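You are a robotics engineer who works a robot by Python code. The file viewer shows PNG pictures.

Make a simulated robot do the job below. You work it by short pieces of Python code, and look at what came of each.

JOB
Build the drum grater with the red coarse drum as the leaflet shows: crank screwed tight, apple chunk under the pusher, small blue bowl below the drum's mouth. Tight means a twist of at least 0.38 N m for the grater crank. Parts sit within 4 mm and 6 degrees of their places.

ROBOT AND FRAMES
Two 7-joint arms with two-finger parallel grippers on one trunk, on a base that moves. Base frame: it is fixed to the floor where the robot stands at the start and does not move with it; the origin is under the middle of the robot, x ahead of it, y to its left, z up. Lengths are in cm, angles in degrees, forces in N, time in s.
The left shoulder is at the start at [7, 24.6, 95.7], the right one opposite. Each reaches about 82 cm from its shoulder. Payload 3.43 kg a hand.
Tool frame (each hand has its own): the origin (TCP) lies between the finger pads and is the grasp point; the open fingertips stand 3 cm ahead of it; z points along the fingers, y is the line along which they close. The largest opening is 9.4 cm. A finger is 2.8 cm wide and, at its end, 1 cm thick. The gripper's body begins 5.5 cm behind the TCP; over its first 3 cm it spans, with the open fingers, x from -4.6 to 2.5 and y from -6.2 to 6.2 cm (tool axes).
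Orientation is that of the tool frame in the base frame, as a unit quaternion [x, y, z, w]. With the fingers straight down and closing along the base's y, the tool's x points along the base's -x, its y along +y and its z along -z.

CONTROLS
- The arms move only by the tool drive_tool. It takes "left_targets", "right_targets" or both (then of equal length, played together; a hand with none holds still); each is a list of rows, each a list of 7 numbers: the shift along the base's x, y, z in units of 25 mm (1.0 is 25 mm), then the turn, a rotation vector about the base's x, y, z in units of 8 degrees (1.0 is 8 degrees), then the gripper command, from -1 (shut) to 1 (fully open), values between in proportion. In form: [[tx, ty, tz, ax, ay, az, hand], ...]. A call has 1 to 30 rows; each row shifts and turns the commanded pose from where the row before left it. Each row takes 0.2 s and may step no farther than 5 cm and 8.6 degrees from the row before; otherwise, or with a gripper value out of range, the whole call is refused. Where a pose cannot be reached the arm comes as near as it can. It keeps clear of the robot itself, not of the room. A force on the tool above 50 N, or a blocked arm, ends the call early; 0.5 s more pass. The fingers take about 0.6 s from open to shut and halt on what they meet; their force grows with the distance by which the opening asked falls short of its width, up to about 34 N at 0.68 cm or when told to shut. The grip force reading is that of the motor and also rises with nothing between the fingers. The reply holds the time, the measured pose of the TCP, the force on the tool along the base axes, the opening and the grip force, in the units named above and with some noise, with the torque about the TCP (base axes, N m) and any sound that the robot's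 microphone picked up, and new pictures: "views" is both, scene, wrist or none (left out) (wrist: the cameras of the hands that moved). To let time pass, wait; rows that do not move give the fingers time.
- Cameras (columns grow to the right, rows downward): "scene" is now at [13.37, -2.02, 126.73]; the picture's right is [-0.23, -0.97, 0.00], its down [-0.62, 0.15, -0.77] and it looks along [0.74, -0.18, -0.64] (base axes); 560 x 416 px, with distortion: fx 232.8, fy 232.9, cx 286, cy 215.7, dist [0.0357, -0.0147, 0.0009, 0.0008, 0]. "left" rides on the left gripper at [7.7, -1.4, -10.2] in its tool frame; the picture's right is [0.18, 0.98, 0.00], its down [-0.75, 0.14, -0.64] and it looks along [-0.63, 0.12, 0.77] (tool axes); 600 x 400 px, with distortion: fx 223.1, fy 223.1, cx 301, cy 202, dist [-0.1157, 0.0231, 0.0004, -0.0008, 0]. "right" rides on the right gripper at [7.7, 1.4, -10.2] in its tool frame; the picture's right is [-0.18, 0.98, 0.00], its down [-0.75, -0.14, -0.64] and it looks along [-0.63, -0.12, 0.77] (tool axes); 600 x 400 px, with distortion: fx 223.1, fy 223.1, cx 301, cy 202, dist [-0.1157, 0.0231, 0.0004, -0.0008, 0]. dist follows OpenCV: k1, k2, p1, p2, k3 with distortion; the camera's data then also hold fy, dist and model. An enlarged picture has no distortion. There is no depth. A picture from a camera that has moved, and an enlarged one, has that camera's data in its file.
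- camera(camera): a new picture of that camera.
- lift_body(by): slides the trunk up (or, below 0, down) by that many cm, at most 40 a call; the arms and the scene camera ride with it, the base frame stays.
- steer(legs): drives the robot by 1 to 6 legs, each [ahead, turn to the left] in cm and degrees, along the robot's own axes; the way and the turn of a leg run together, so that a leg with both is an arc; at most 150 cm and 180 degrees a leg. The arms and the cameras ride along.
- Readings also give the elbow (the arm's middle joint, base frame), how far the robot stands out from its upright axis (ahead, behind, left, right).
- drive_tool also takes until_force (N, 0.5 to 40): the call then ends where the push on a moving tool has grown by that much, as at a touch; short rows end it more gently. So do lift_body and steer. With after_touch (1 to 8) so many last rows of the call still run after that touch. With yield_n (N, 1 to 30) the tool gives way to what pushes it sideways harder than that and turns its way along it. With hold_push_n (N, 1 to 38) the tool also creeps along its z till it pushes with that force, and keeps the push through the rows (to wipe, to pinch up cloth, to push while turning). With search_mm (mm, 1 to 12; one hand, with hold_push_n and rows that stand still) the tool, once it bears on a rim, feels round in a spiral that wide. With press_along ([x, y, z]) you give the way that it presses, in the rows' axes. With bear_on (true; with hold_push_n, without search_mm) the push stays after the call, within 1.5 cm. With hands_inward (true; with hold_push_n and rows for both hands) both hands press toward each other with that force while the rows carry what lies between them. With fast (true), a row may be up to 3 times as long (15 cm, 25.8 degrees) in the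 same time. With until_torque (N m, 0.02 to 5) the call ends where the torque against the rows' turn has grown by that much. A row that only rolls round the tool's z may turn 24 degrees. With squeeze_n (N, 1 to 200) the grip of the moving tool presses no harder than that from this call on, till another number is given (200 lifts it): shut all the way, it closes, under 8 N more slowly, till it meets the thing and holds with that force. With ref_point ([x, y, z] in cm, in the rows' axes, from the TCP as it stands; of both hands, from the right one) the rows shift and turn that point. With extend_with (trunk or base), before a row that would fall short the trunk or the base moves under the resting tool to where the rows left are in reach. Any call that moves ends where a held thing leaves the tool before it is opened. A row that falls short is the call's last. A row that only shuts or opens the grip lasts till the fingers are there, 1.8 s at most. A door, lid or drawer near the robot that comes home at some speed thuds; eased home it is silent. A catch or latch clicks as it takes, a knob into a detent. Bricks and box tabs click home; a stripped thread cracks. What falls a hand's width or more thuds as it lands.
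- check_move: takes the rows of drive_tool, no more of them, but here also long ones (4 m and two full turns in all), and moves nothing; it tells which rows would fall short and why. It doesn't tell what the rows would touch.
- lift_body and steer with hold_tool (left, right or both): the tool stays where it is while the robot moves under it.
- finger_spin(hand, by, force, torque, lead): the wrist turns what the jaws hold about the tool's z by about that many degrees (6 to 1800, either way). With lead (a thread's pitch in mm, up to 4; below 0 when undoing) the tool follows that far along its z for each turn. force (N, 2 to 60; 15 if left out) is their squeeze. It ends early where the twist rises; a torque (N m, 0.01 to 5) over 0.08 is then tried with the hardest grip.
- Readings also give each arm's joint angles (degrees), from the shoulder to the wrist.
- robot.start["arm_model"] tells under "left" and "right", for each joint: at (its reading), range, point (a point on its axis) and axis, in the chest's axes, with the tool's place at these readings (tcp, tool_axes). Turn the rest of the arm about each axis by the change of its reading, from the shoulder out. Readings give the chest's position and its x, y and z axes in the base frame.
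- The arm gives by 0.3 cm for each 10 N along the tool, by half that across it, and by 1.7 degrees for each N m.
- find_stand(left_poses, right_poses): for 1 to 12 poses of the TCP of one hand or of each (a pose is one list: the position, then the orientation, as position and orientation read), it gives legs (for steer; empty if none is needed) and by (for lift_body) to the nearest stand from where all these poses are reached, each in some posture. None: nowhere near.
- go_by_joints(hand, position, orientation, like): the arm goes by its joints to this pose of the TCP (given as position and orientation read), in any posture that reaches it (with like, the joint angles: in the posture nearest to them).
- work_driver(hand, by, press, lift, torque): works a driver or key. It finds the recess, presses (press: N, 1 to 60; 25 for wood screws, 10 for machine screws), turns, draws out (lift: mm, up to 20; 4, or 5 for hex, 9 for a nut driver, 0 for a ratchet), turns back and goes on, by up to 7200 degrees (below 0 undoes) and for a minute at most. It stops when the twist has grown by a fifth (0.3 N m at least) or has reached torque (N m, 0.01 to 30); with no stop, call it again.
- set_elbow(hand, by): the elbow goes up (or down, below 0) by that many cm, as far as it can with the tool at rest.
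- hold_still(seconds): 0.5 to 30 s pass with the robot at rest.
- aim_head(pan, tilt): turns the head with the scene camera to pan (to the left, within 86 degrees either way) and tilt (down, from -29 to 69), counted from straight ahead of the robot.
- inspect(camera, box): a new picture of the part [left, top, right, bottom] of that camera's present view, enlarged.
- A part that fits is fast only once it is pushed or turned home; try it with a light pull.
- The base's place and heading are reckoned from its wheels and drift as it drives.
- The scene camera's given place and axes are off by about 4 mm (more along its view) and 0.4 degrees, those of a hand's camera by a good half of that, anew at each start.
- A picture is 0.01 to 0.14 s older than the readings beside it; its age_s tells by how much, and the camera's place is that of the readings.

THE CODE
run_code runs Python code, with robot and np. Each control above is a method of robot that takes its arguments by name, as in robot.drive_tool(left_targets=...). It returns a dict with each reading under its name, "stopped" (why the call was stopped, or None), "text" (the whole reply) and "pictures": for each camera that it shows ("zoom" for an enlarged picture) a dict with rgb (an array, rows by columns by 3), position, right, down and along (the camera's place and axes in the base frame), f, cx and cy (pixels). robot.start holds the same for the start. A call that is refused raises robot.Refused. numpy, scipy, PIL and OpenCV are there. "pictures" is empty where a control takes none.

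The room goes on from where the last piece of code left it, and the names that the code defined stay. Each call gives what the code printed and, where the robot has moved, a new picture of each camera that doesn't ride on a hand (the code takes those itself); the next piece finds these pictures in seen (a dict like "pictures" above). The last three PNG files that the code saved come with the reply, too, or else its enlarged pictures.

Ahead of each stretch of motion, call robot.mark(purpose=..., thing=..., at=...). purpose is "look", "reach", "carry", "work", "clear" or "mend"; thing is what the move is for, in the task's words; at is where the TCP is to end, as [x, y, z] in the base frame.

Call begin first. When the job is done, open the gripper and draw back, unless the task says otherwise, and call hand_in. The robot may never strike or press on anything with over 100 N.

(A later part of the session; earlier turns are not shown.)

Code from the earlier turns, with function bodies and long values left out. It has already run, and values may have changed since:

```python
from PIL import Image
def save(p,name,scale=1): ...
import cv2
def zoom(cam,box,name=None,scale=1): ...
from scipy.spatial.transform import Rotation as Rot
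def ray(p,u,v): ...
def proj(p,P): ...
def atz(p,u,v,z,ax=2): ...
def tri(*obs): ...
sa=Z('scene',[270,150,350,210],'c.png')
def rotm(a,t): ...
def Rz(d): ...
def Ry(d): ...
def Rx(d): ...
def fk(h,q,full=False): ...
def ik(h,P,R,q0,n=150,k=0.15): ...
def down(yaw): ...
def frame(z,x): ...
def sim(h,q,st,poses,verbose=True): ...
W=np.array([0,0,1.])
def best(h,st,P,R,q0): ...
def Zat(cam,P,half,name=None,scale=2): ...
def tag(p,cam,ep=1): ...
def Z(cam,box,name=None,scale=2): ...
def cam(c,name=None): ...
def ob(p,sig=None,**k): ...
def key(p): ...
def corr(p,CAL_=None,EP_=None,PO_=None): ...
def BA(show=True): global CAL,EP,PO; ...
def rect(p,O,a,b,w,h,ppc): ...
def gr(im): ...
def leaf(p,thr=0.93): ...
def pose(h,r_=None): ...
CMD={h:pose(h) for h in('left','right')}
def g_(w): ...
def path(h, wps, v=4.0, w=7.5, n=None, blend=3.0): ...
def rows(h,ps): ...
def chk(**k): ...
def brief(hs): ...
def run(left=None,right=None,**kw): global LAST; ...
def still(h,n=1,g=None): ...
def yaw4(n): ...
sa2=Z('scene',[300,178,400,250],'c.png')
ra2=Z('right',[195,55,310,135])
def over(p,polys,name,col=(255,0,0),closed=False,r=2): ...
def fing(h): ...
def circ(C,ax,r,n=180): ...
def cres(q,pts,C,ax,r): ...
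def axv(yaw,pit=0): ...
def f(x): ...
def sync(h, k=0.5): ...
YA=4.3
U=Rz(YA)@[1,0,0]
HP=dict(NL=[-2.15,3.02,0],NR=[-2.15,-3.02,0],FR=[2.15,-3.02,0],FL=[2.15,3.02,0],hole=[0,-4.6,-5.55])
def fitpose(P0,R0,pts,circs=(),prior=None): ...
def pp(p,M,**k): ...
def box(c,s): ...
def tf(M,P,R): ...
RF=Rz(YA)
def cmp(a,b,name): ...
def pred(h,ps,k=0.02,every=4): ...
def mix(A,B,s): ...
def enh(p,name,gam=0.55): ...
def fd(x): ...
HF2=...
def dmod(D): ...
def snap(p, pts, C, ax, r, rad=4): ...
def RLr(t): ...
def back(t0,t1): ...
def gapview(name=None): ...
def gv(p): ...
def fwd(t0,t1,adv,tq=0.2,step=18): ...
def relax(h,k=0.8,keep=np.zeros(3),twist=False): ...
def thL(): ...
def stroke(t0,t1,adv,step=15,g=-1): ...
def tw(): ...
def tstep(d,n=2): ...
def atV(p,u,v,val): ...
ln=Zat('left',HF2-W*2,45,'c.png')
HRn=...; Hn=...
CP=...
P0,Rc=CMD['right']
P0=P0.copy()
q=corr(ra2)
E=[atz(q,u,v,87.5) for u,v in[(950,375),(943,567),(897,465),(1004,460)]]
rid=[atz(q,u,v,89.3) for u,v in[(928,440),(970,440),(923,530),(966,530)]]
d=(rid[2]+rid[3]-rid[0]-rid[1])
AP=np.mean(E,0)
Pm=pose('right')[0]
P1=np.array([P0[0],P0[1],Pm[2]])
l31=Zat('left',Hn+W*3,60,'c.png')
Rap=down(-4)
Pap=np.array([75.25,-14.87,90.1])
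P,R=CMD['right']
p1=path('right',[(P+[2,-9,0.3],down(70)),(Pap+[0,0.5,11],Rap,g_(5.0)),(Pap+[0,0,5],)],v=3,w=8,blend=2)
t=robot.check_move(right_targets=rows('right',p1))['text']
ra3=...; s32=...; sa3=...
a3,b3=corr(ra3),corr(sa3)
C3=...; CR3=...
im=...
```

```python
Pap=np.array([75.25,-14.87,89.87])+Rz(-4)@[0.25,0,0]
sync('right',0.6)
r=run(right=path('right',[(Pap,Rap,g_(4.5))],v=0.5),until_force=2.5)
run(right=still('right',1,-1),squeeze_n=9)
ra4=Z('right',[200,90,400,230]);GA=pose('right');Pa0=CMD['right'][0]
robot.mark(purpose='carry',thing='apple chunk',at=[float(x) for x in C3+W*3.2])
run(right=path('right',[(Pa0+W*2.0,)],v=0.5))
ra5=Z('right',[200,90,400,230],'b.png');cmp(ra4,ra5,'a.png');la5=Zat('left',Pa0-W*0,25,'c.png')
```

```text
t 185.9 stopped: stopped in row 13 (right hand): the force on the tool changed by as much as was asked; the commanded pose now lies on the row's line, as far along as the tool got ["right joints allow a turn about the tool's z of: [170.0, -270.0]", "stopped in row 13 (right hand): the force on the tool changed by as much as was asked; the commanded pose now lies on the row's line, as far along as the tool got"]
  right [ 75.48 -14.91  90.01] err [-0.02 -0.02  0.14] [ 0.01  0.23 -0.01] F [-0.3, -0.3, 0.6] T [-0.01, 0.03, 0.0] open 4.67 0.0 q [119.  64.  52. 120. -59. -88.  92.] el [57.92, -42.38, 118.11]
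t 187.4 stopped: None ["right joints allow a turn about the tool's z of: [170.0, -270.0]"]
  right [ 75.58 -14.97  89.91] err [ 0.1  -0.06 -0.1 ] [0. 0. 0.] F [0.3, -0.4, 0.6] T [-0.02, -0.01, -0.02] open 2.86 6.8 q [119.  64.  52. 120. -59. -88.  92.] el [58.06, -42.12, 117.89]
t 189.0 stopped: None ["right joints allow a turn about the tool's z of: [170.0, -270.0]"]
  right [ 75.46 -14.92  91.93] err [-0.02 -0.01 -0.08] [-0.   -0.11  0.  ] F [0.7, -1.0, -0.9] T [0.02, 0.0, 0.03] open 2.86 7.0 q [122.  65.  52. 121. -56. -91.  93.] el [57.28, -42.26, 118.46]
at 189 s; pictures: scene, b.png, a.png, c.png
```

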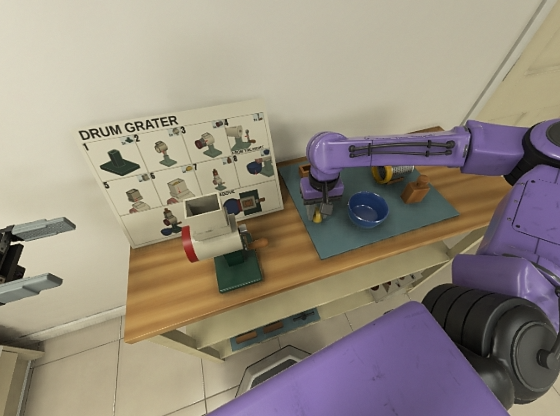

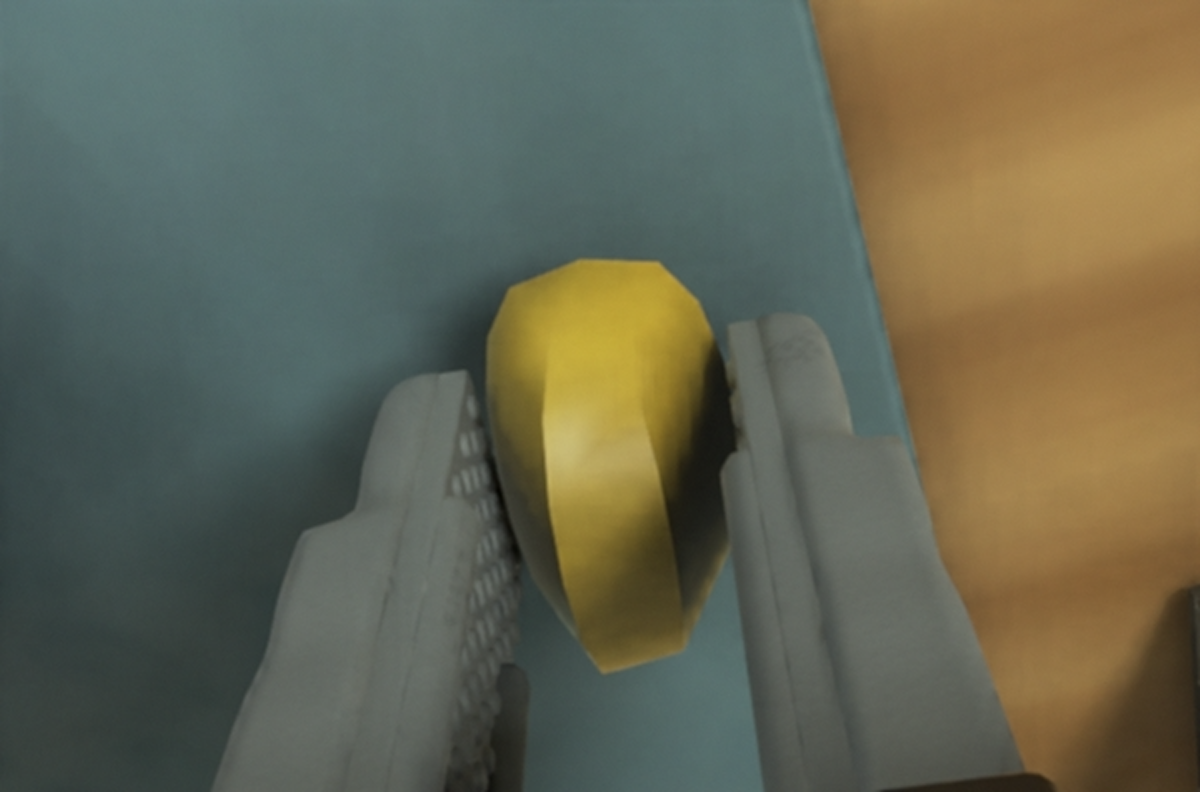

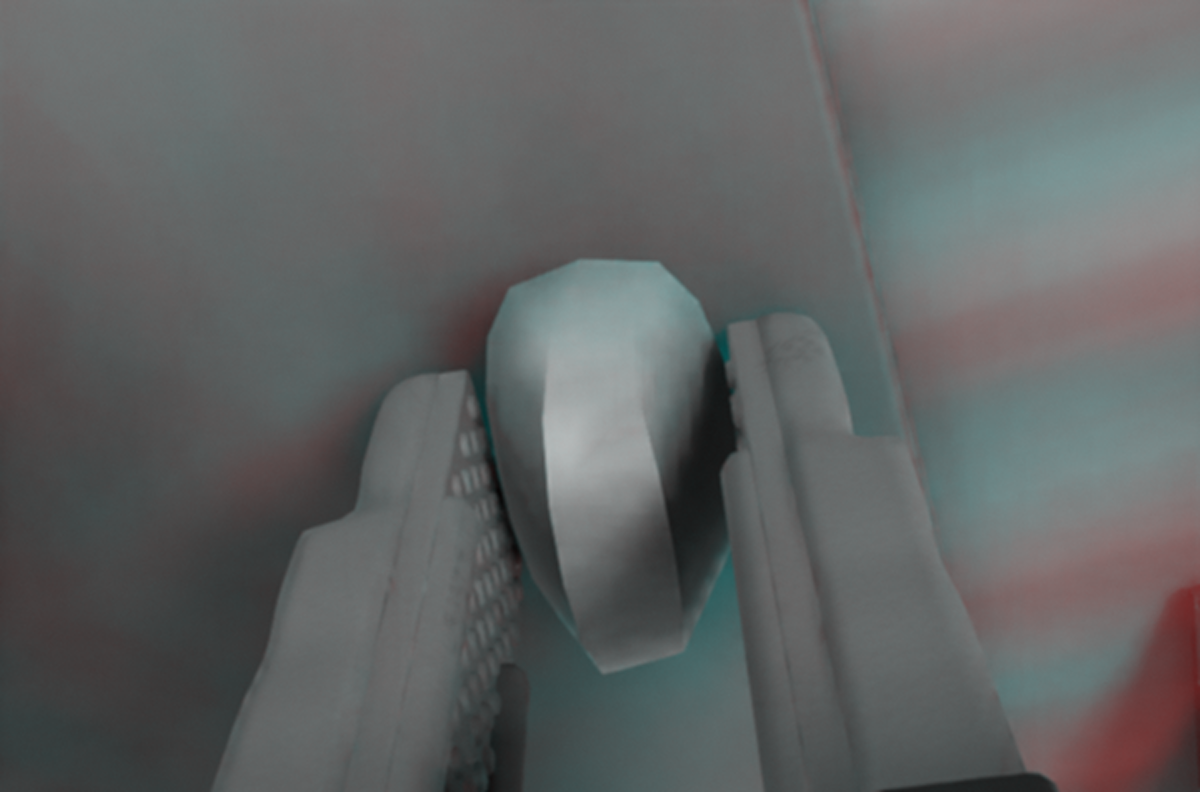

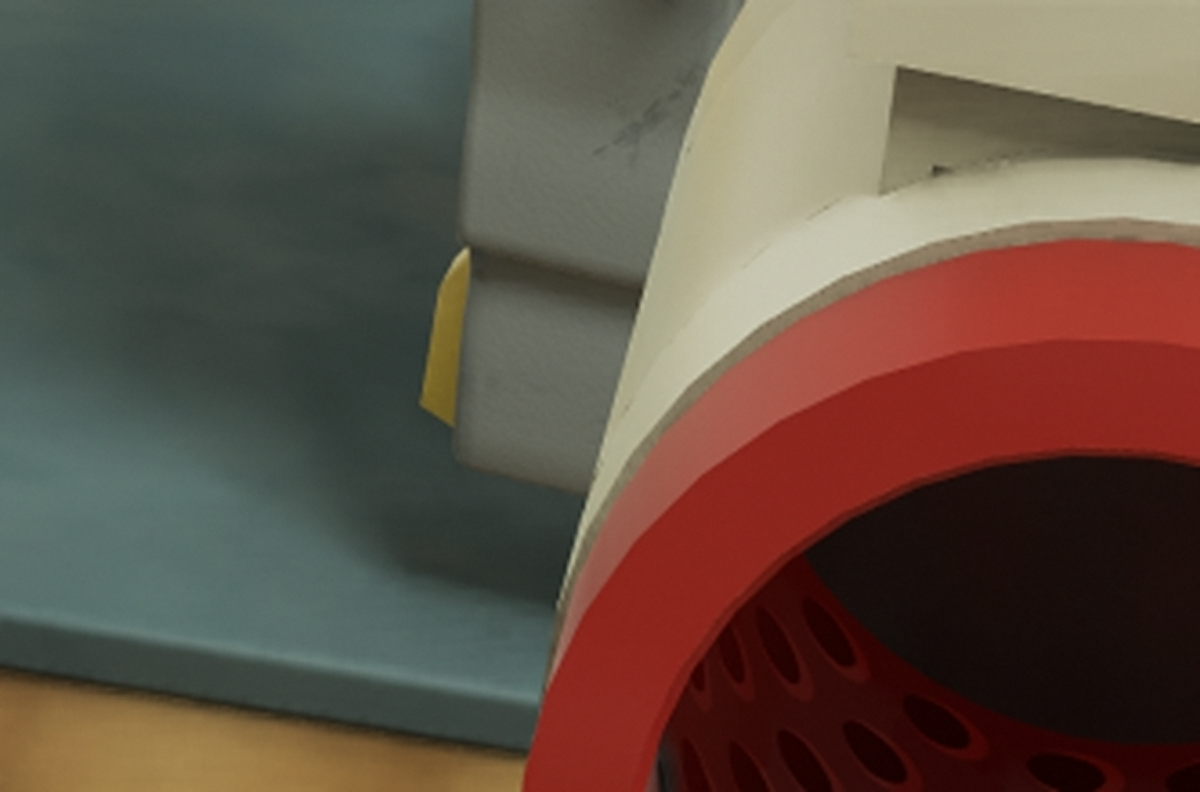

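```python
Rcp=down(90+YA);Pt=C3+U*0.05+W*3.65
p1=path('right',[(Pa0+[0,1,9],down(10)),([71,-2,115.5],down(75)),(Pt+[0.3,-1.5,1.8],Rcp),(Pt,)],v=2.6,w=7,blend=2);print(len(p1))
t=robot.check_move(right_targets=rows('right',p1))['text'];print(t)
if 'every row' in t:
    run(right=p1)
    ra6=Z('right',[200,90,400,230]);cmp(ra5,ra6,'a.png');s33=Zat('scene',C3,40,'b.png');l33=Zat('left',C3,45,'c.png')
```

```text
20
every row is in reach
t 193.6 stopped: None ["right joints allow a turn about the tool's z of: [190.0, -250.0]"]
  right [ 67.57  10.26 114.47] err [-0.14 -0.22 -0.09] [ 0.17 -0.32 -0.17] F [0.0, -0.9, -0.4] T [-0.02, -0.05, -0.01] open 2.84 6.7 q [ 127.   20.   86.   96.  -16. -116.   32.] el [63.46, -22.68, 129.25]
at 194 s; pictures: scene, a.png, b.png, c.png
```

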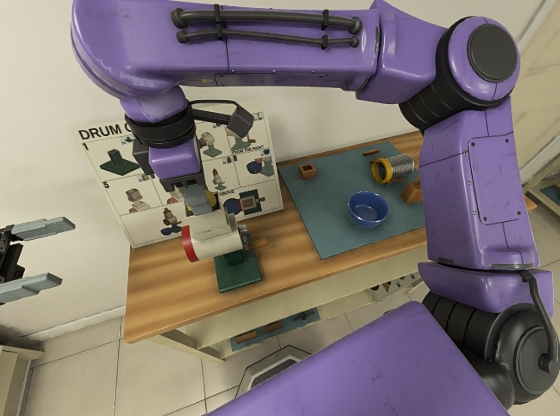

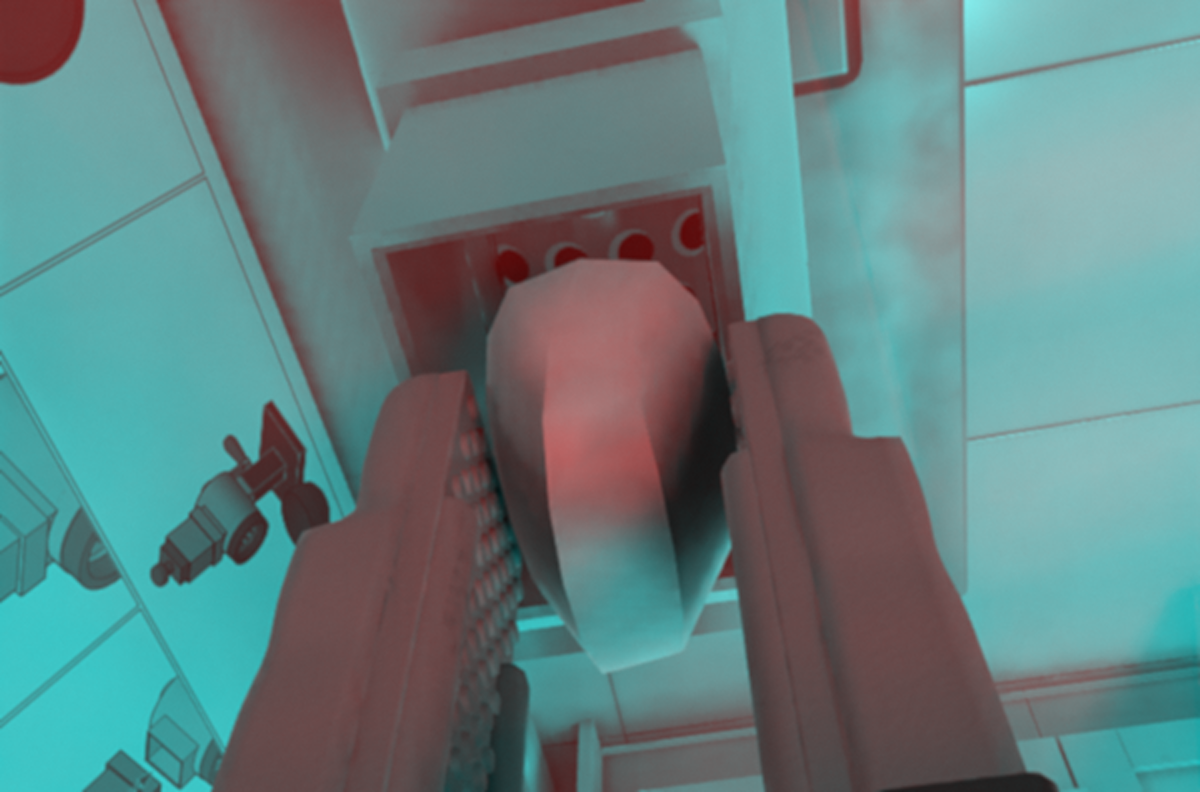

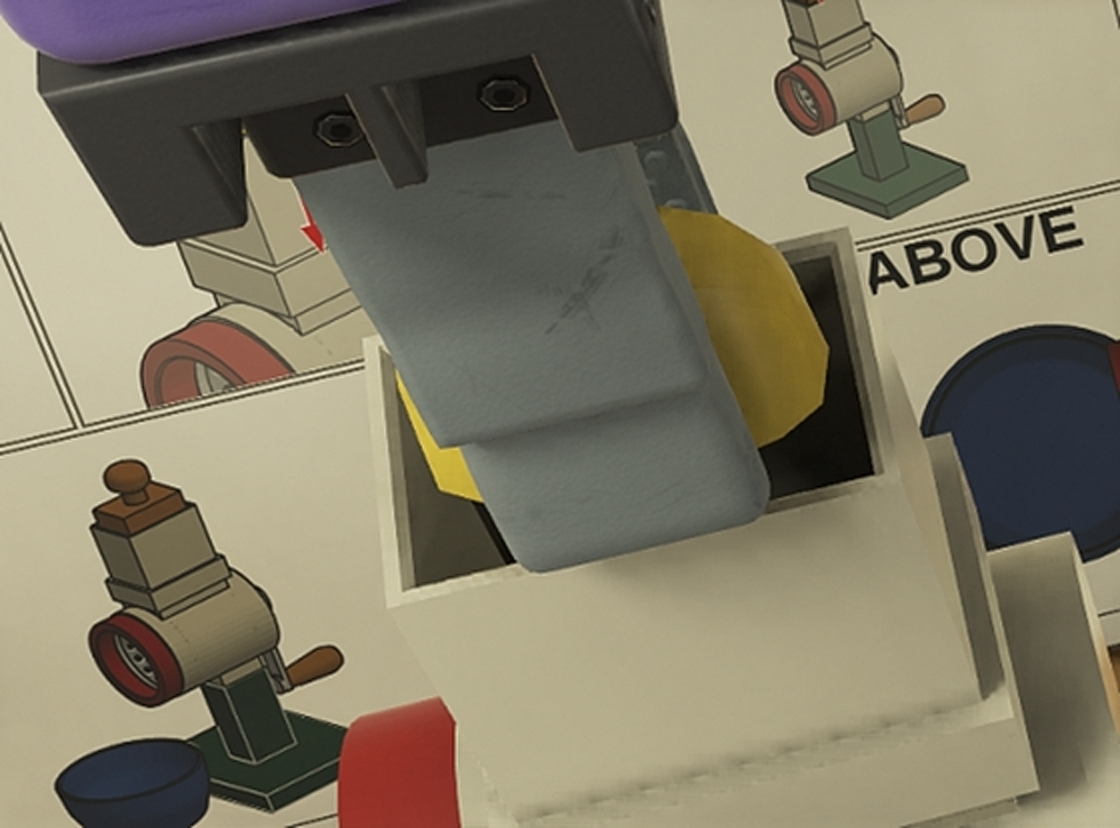

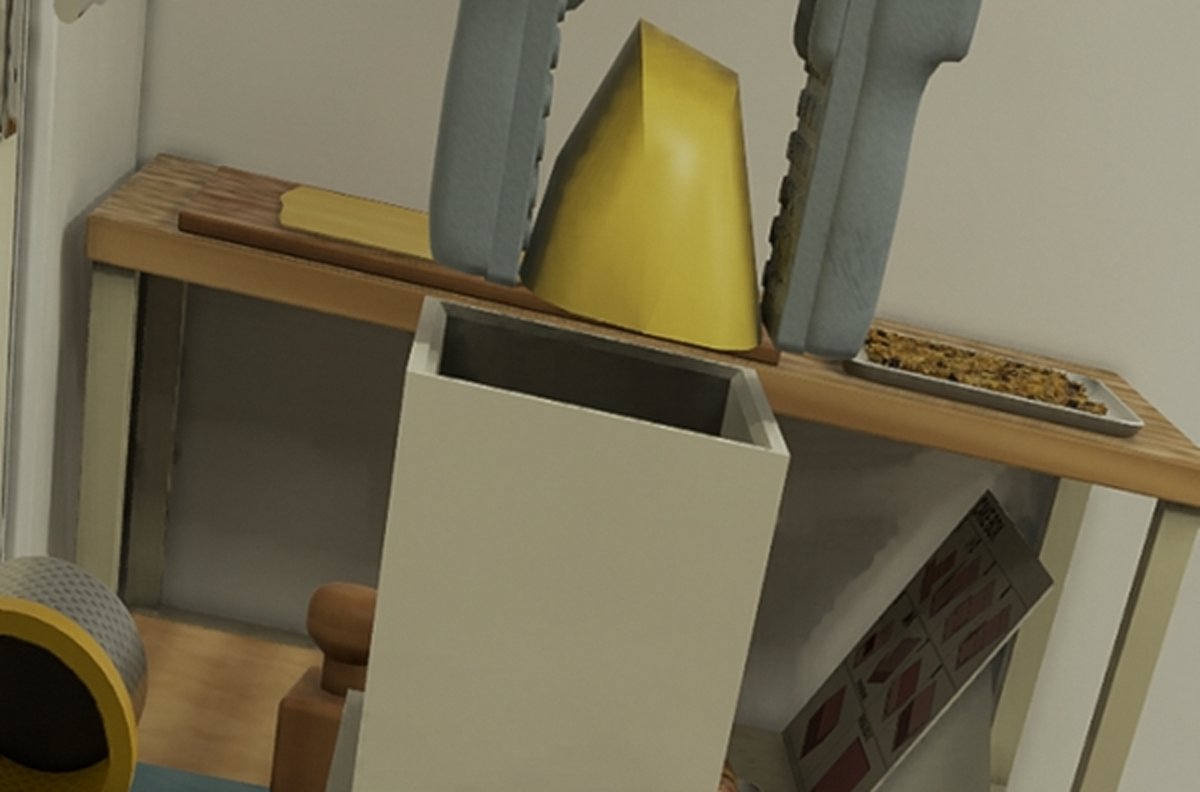

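```python
P=CMD['right'][0]+0.38*U-0.3*W
robot.mark(purpose='carry',thing='apple chunk',at=[float(x) for x in P])
run(right=path('right',[(P,None,None)],v=0.5,n=2))
a=Zat('left',C3+np.array([0,0,0.5]),60,'l34.png')
b=Zat('scene',C3+np.array([0,0,0.5]),50,'s34.png')
c=Zat('right',C3,110,'ra7.png')
```

```text
t 194.7 stopped: None ["right joints allow a turn about the tool's z of: [190.0, -240.0]"]
  right [ 68.04  10.29 114.28] err [-0.05 -0.22  0.02] [ 0.17 -0.16 -0.17] F [-0.5, 0.0, 0.2] T [0.01, 0.0, -0.01] open 2.84 6.8 q [ 126.   20.   85.   96.  -17. -116.   31.] el [63.72, -22.93, 128.84]
at 195 s; pictures: scene, l34.png, s34.png, ra7.png
```

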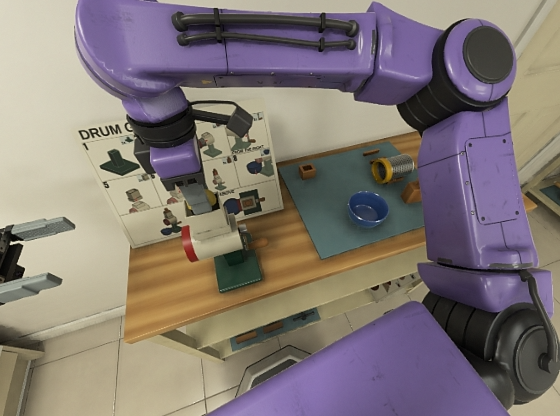

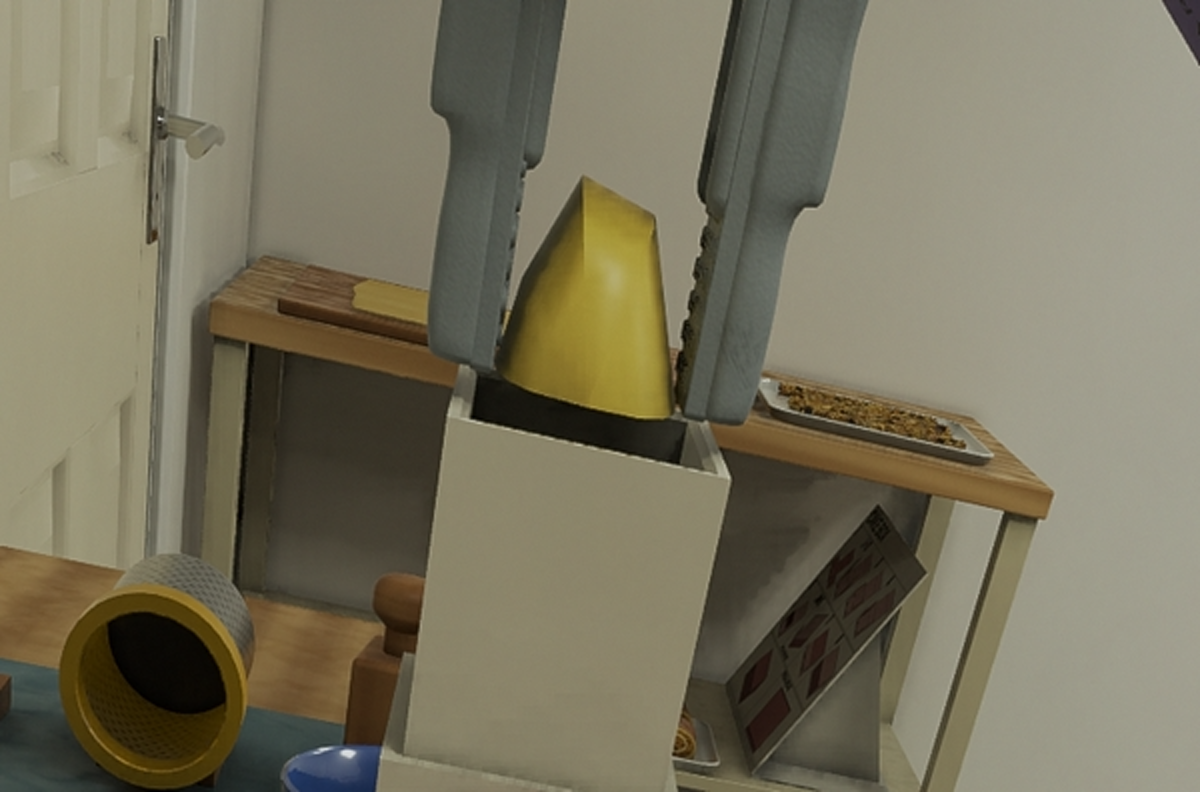

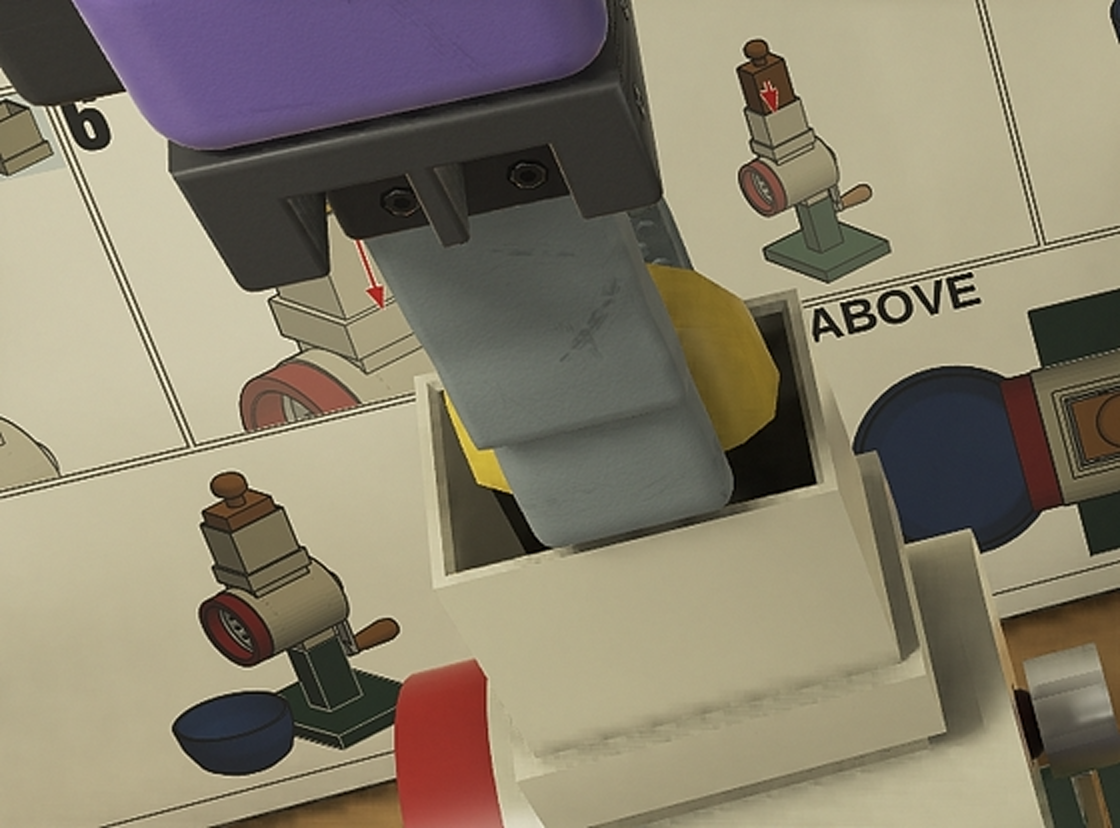

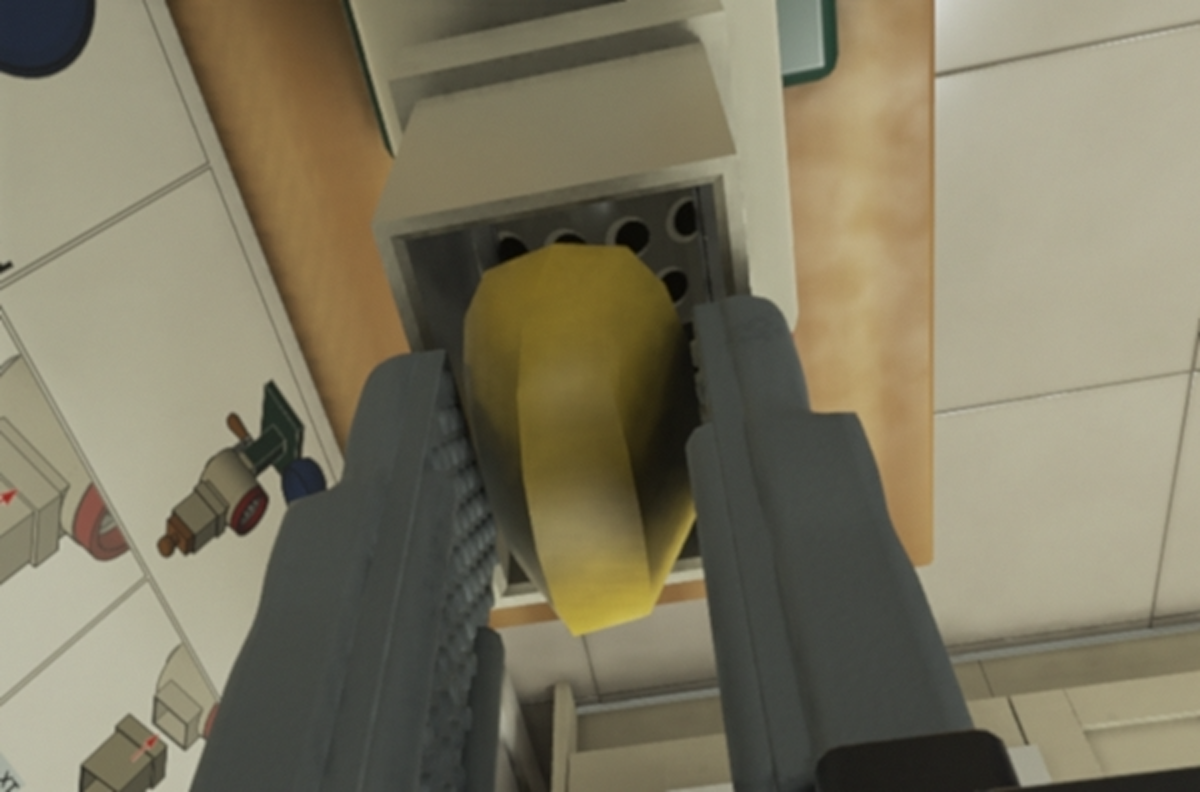

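```python
robot.mark(purpose='clear',thing='apple chunk',at=[float(x) for x in CMD['right'][0]])
r=run(right=still('right',1,g_(4.6))+still('right',1,g_(4.6)))
print(r['text'])
a=Zat('left',C3+np.array([0,0,0.5]),60,'l35.png')
b=Zat('scene',C3+np.array([0,0,0.5]),50,'s35.png')
c=Zat('right',C3-2*W,90,'ra8.png')
```

```text
t 195.4 stopped: None ["right joints allow a turn about the tool's z of: [190.0, -240.0]"]
  right [ 68.07  10.31 114.26] err [-0.02 -0.2  -0.  ] [ 0.09 -0.24 -0.17] F [-0.3, -0.4, 0.0] T [-0.02, 0.03, 0.01] open 4.55 0.0 q [ 126.   20.   85.   96.  -17. -116.   31.] el [63.45, -22.41, 128.82]
time: 195.4
left_position: [66.09, 35.89, 108.07]
left_orientation: [0.517, -0.482, 0.517, 0.483]
left_contact_force: [0.4, 0.5, 0.4]
left_mean force: [-0.05, 0.12, 0.19]
left_wrist_torque: [0.02, 0.0, 0.02]
left_opening: 9.36
left_grasp_force: 0.1
left_joint angles: [150.5, 41.3, -6.9, 102.8, 80.2, -112.2, 83.1]
left_elbow: [39.03, 49.9, 129.66]
right_position: [68.07, 10.31, 114.26]
right_orientation: [0.732, -0.681, 0.001, -0.002]
right_contact_force: [-0.3, -0.4, 0.0]
right_mean force: [0.17, -0.01, 0.09]
right_wrist_torque: [-0.02, 0.03, 0.01]
right_opening: 4.55
right_grasp_force: 0.0
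right_joint angles: [126.1, 20.1, 85.4, 95.7, -17.1, -116.0, 31.3]
right_elbow: [63.45, -22.41, 128.82]
right joints allow a turn about the tool's z of: [190.0, -240.0]
trunk travel left (down, up): [-70.5, 13.5]
robot x, y, heading: [28.29, 3.07, 11.0]
stands out: [51.1, 27.2, 51.4, 37.9]
chest position: [28.11, 2.76, 112.29]
chest axes: [[0.9813, 0.1925, -0.0002], [-0.1925, 0.9813, -0.0001], [0.0001, 0.0002, 1.0]]
head pan, tilt: [-25.0, 53.9]
at 195 s; pictures: scene, l35.png, s35.png, ra8.png
```

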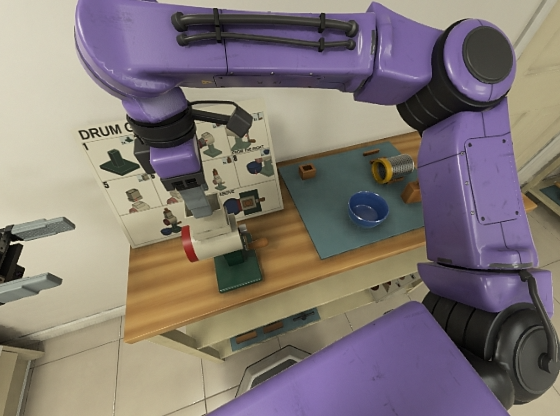

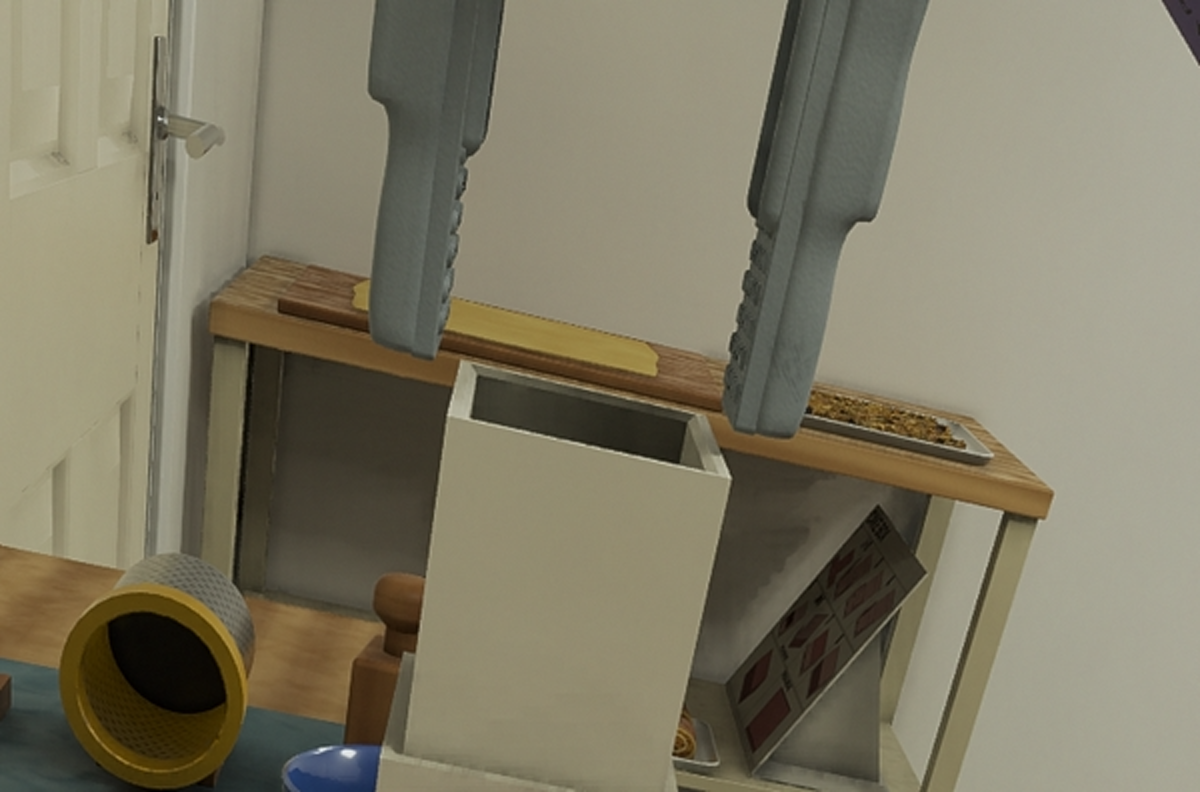

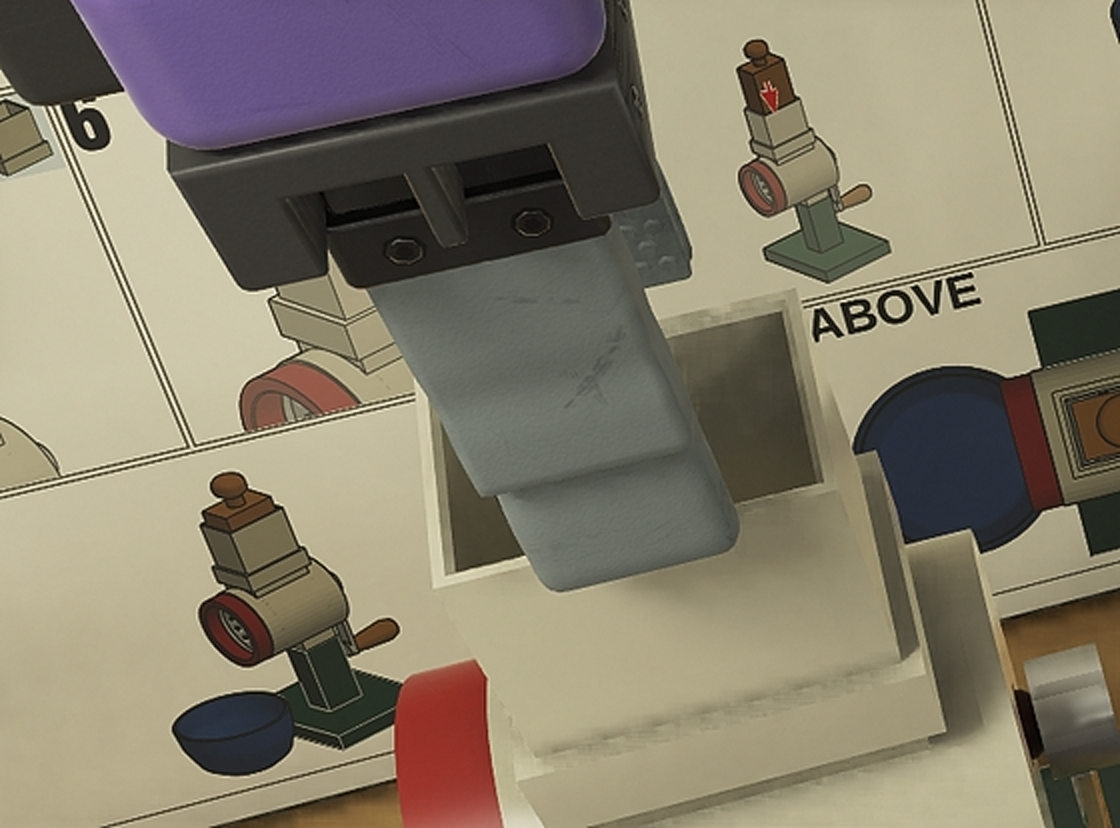

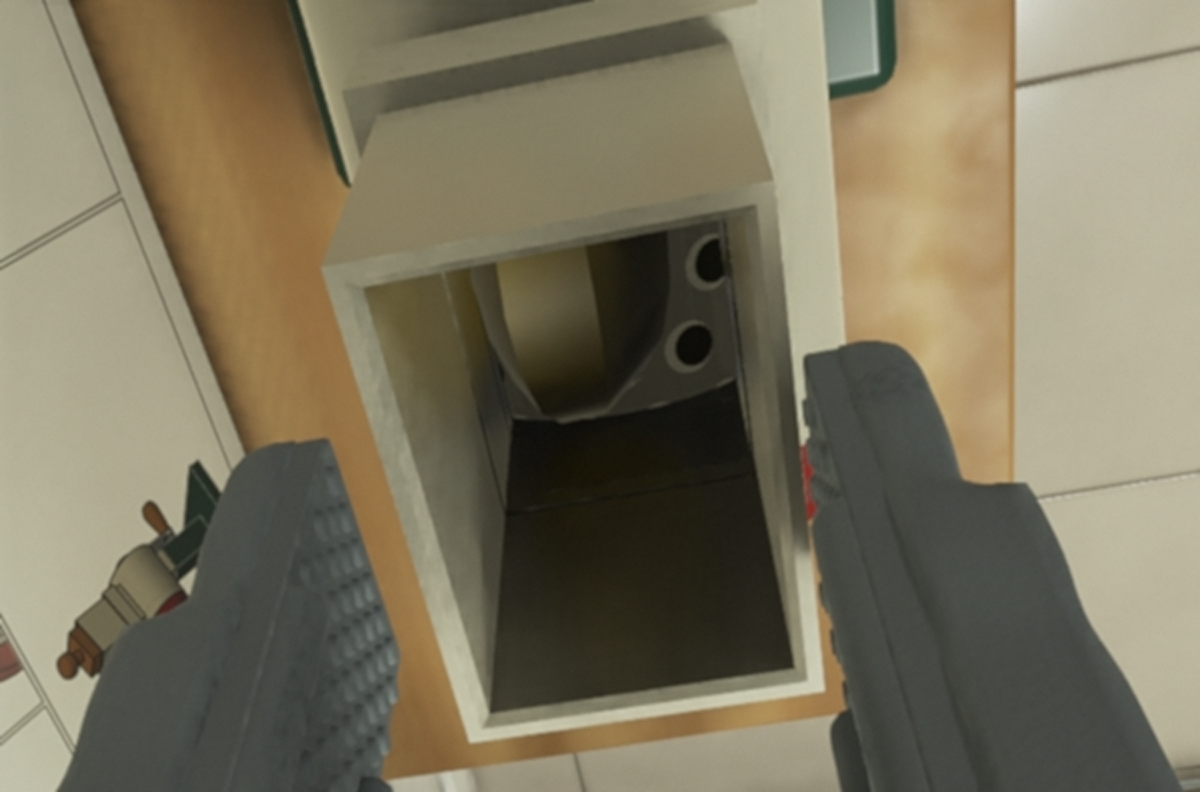

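```python
ra9=Zat('right',C3-6*W,40,'ra9.png')
lp=Zat('left',[76,-43,92],30,'lp.png')
sp_=Zat('scene',[76,-43,91],45,'sp.png')
```

```text
at 195 s; pictures: ra9.png, lp.png, sp.png
```

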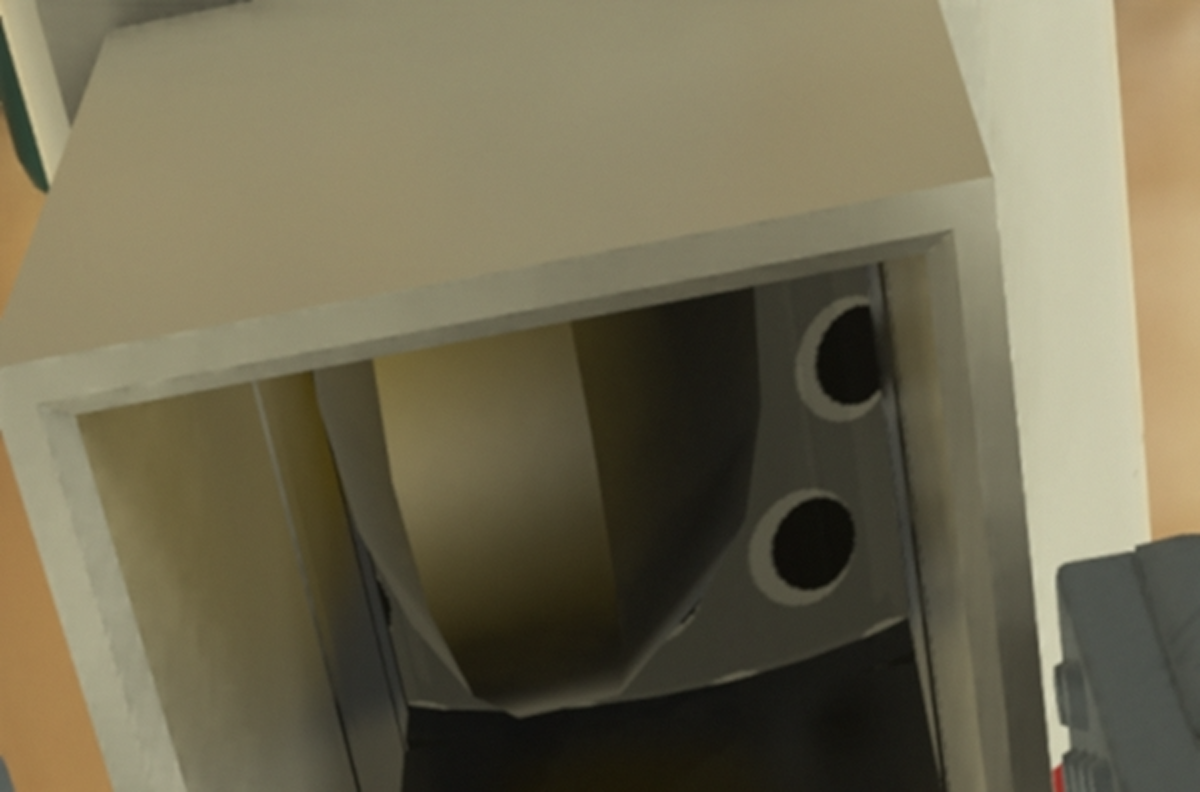

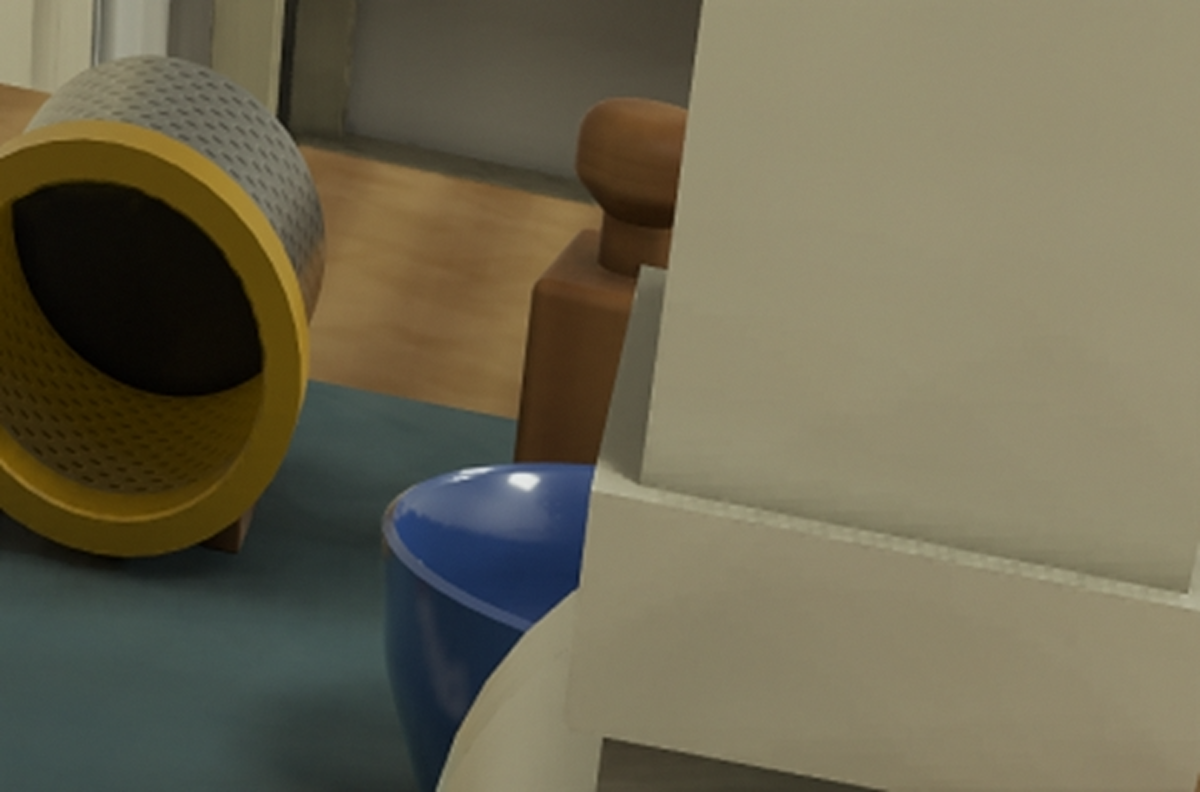

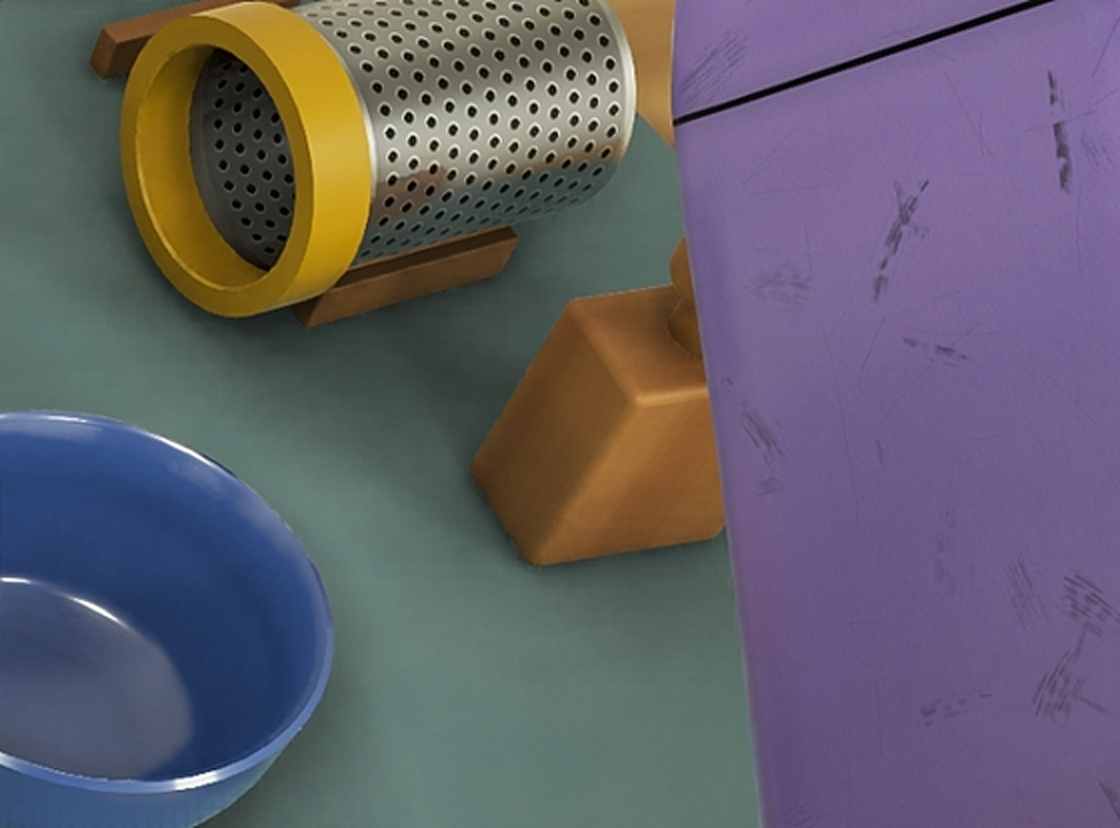

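```python
for n in ('sd2','rd2','sd'):
    p=globals()[n];print(n,p['rgb'].shape,p['ep'],p['position'],proj(corr(p),[76,-43,91]))
    Image.fromarray(p['rgb']).save(n+'.png')
q=corr(sp_)
b=[atz(q,*uv,86.91) for uv in ((470,470),(533,568),(722,538))]
print(b, np.linalg.norm(b[0]-b[1]),np.linalg.norm(b[2]-b[1]), np.degrees(np.arctan2(*(b[0]-b[1])[1::-1])),np.degrees(np.arctan2(*(b[1]-b[2])[1::-1])))
```

```text
sd2 (828, 1120, 3) 1 [ 40.24   1.92 141.75] [[693.82 647.02]]
rd2 (792, 1200, 3) 1 [ 60.14 -11.89 145.96] [[467.89 169.89]]
sd (828, 1120, 3) 0 [ 13.37  -2.02 126.73] [[770.38 622.14]]
[array([ 77.68, -43.13,  86.91]), array([ 74.47, -43.  ,  86.91]), array([ 74.21, -48.03,  86.91])] 3.211860480236539 5.038437055939022 -2.297282394563175 87.03453717507921
at 195 s; pictures: sd2.png, rd2.png, sd.png
```

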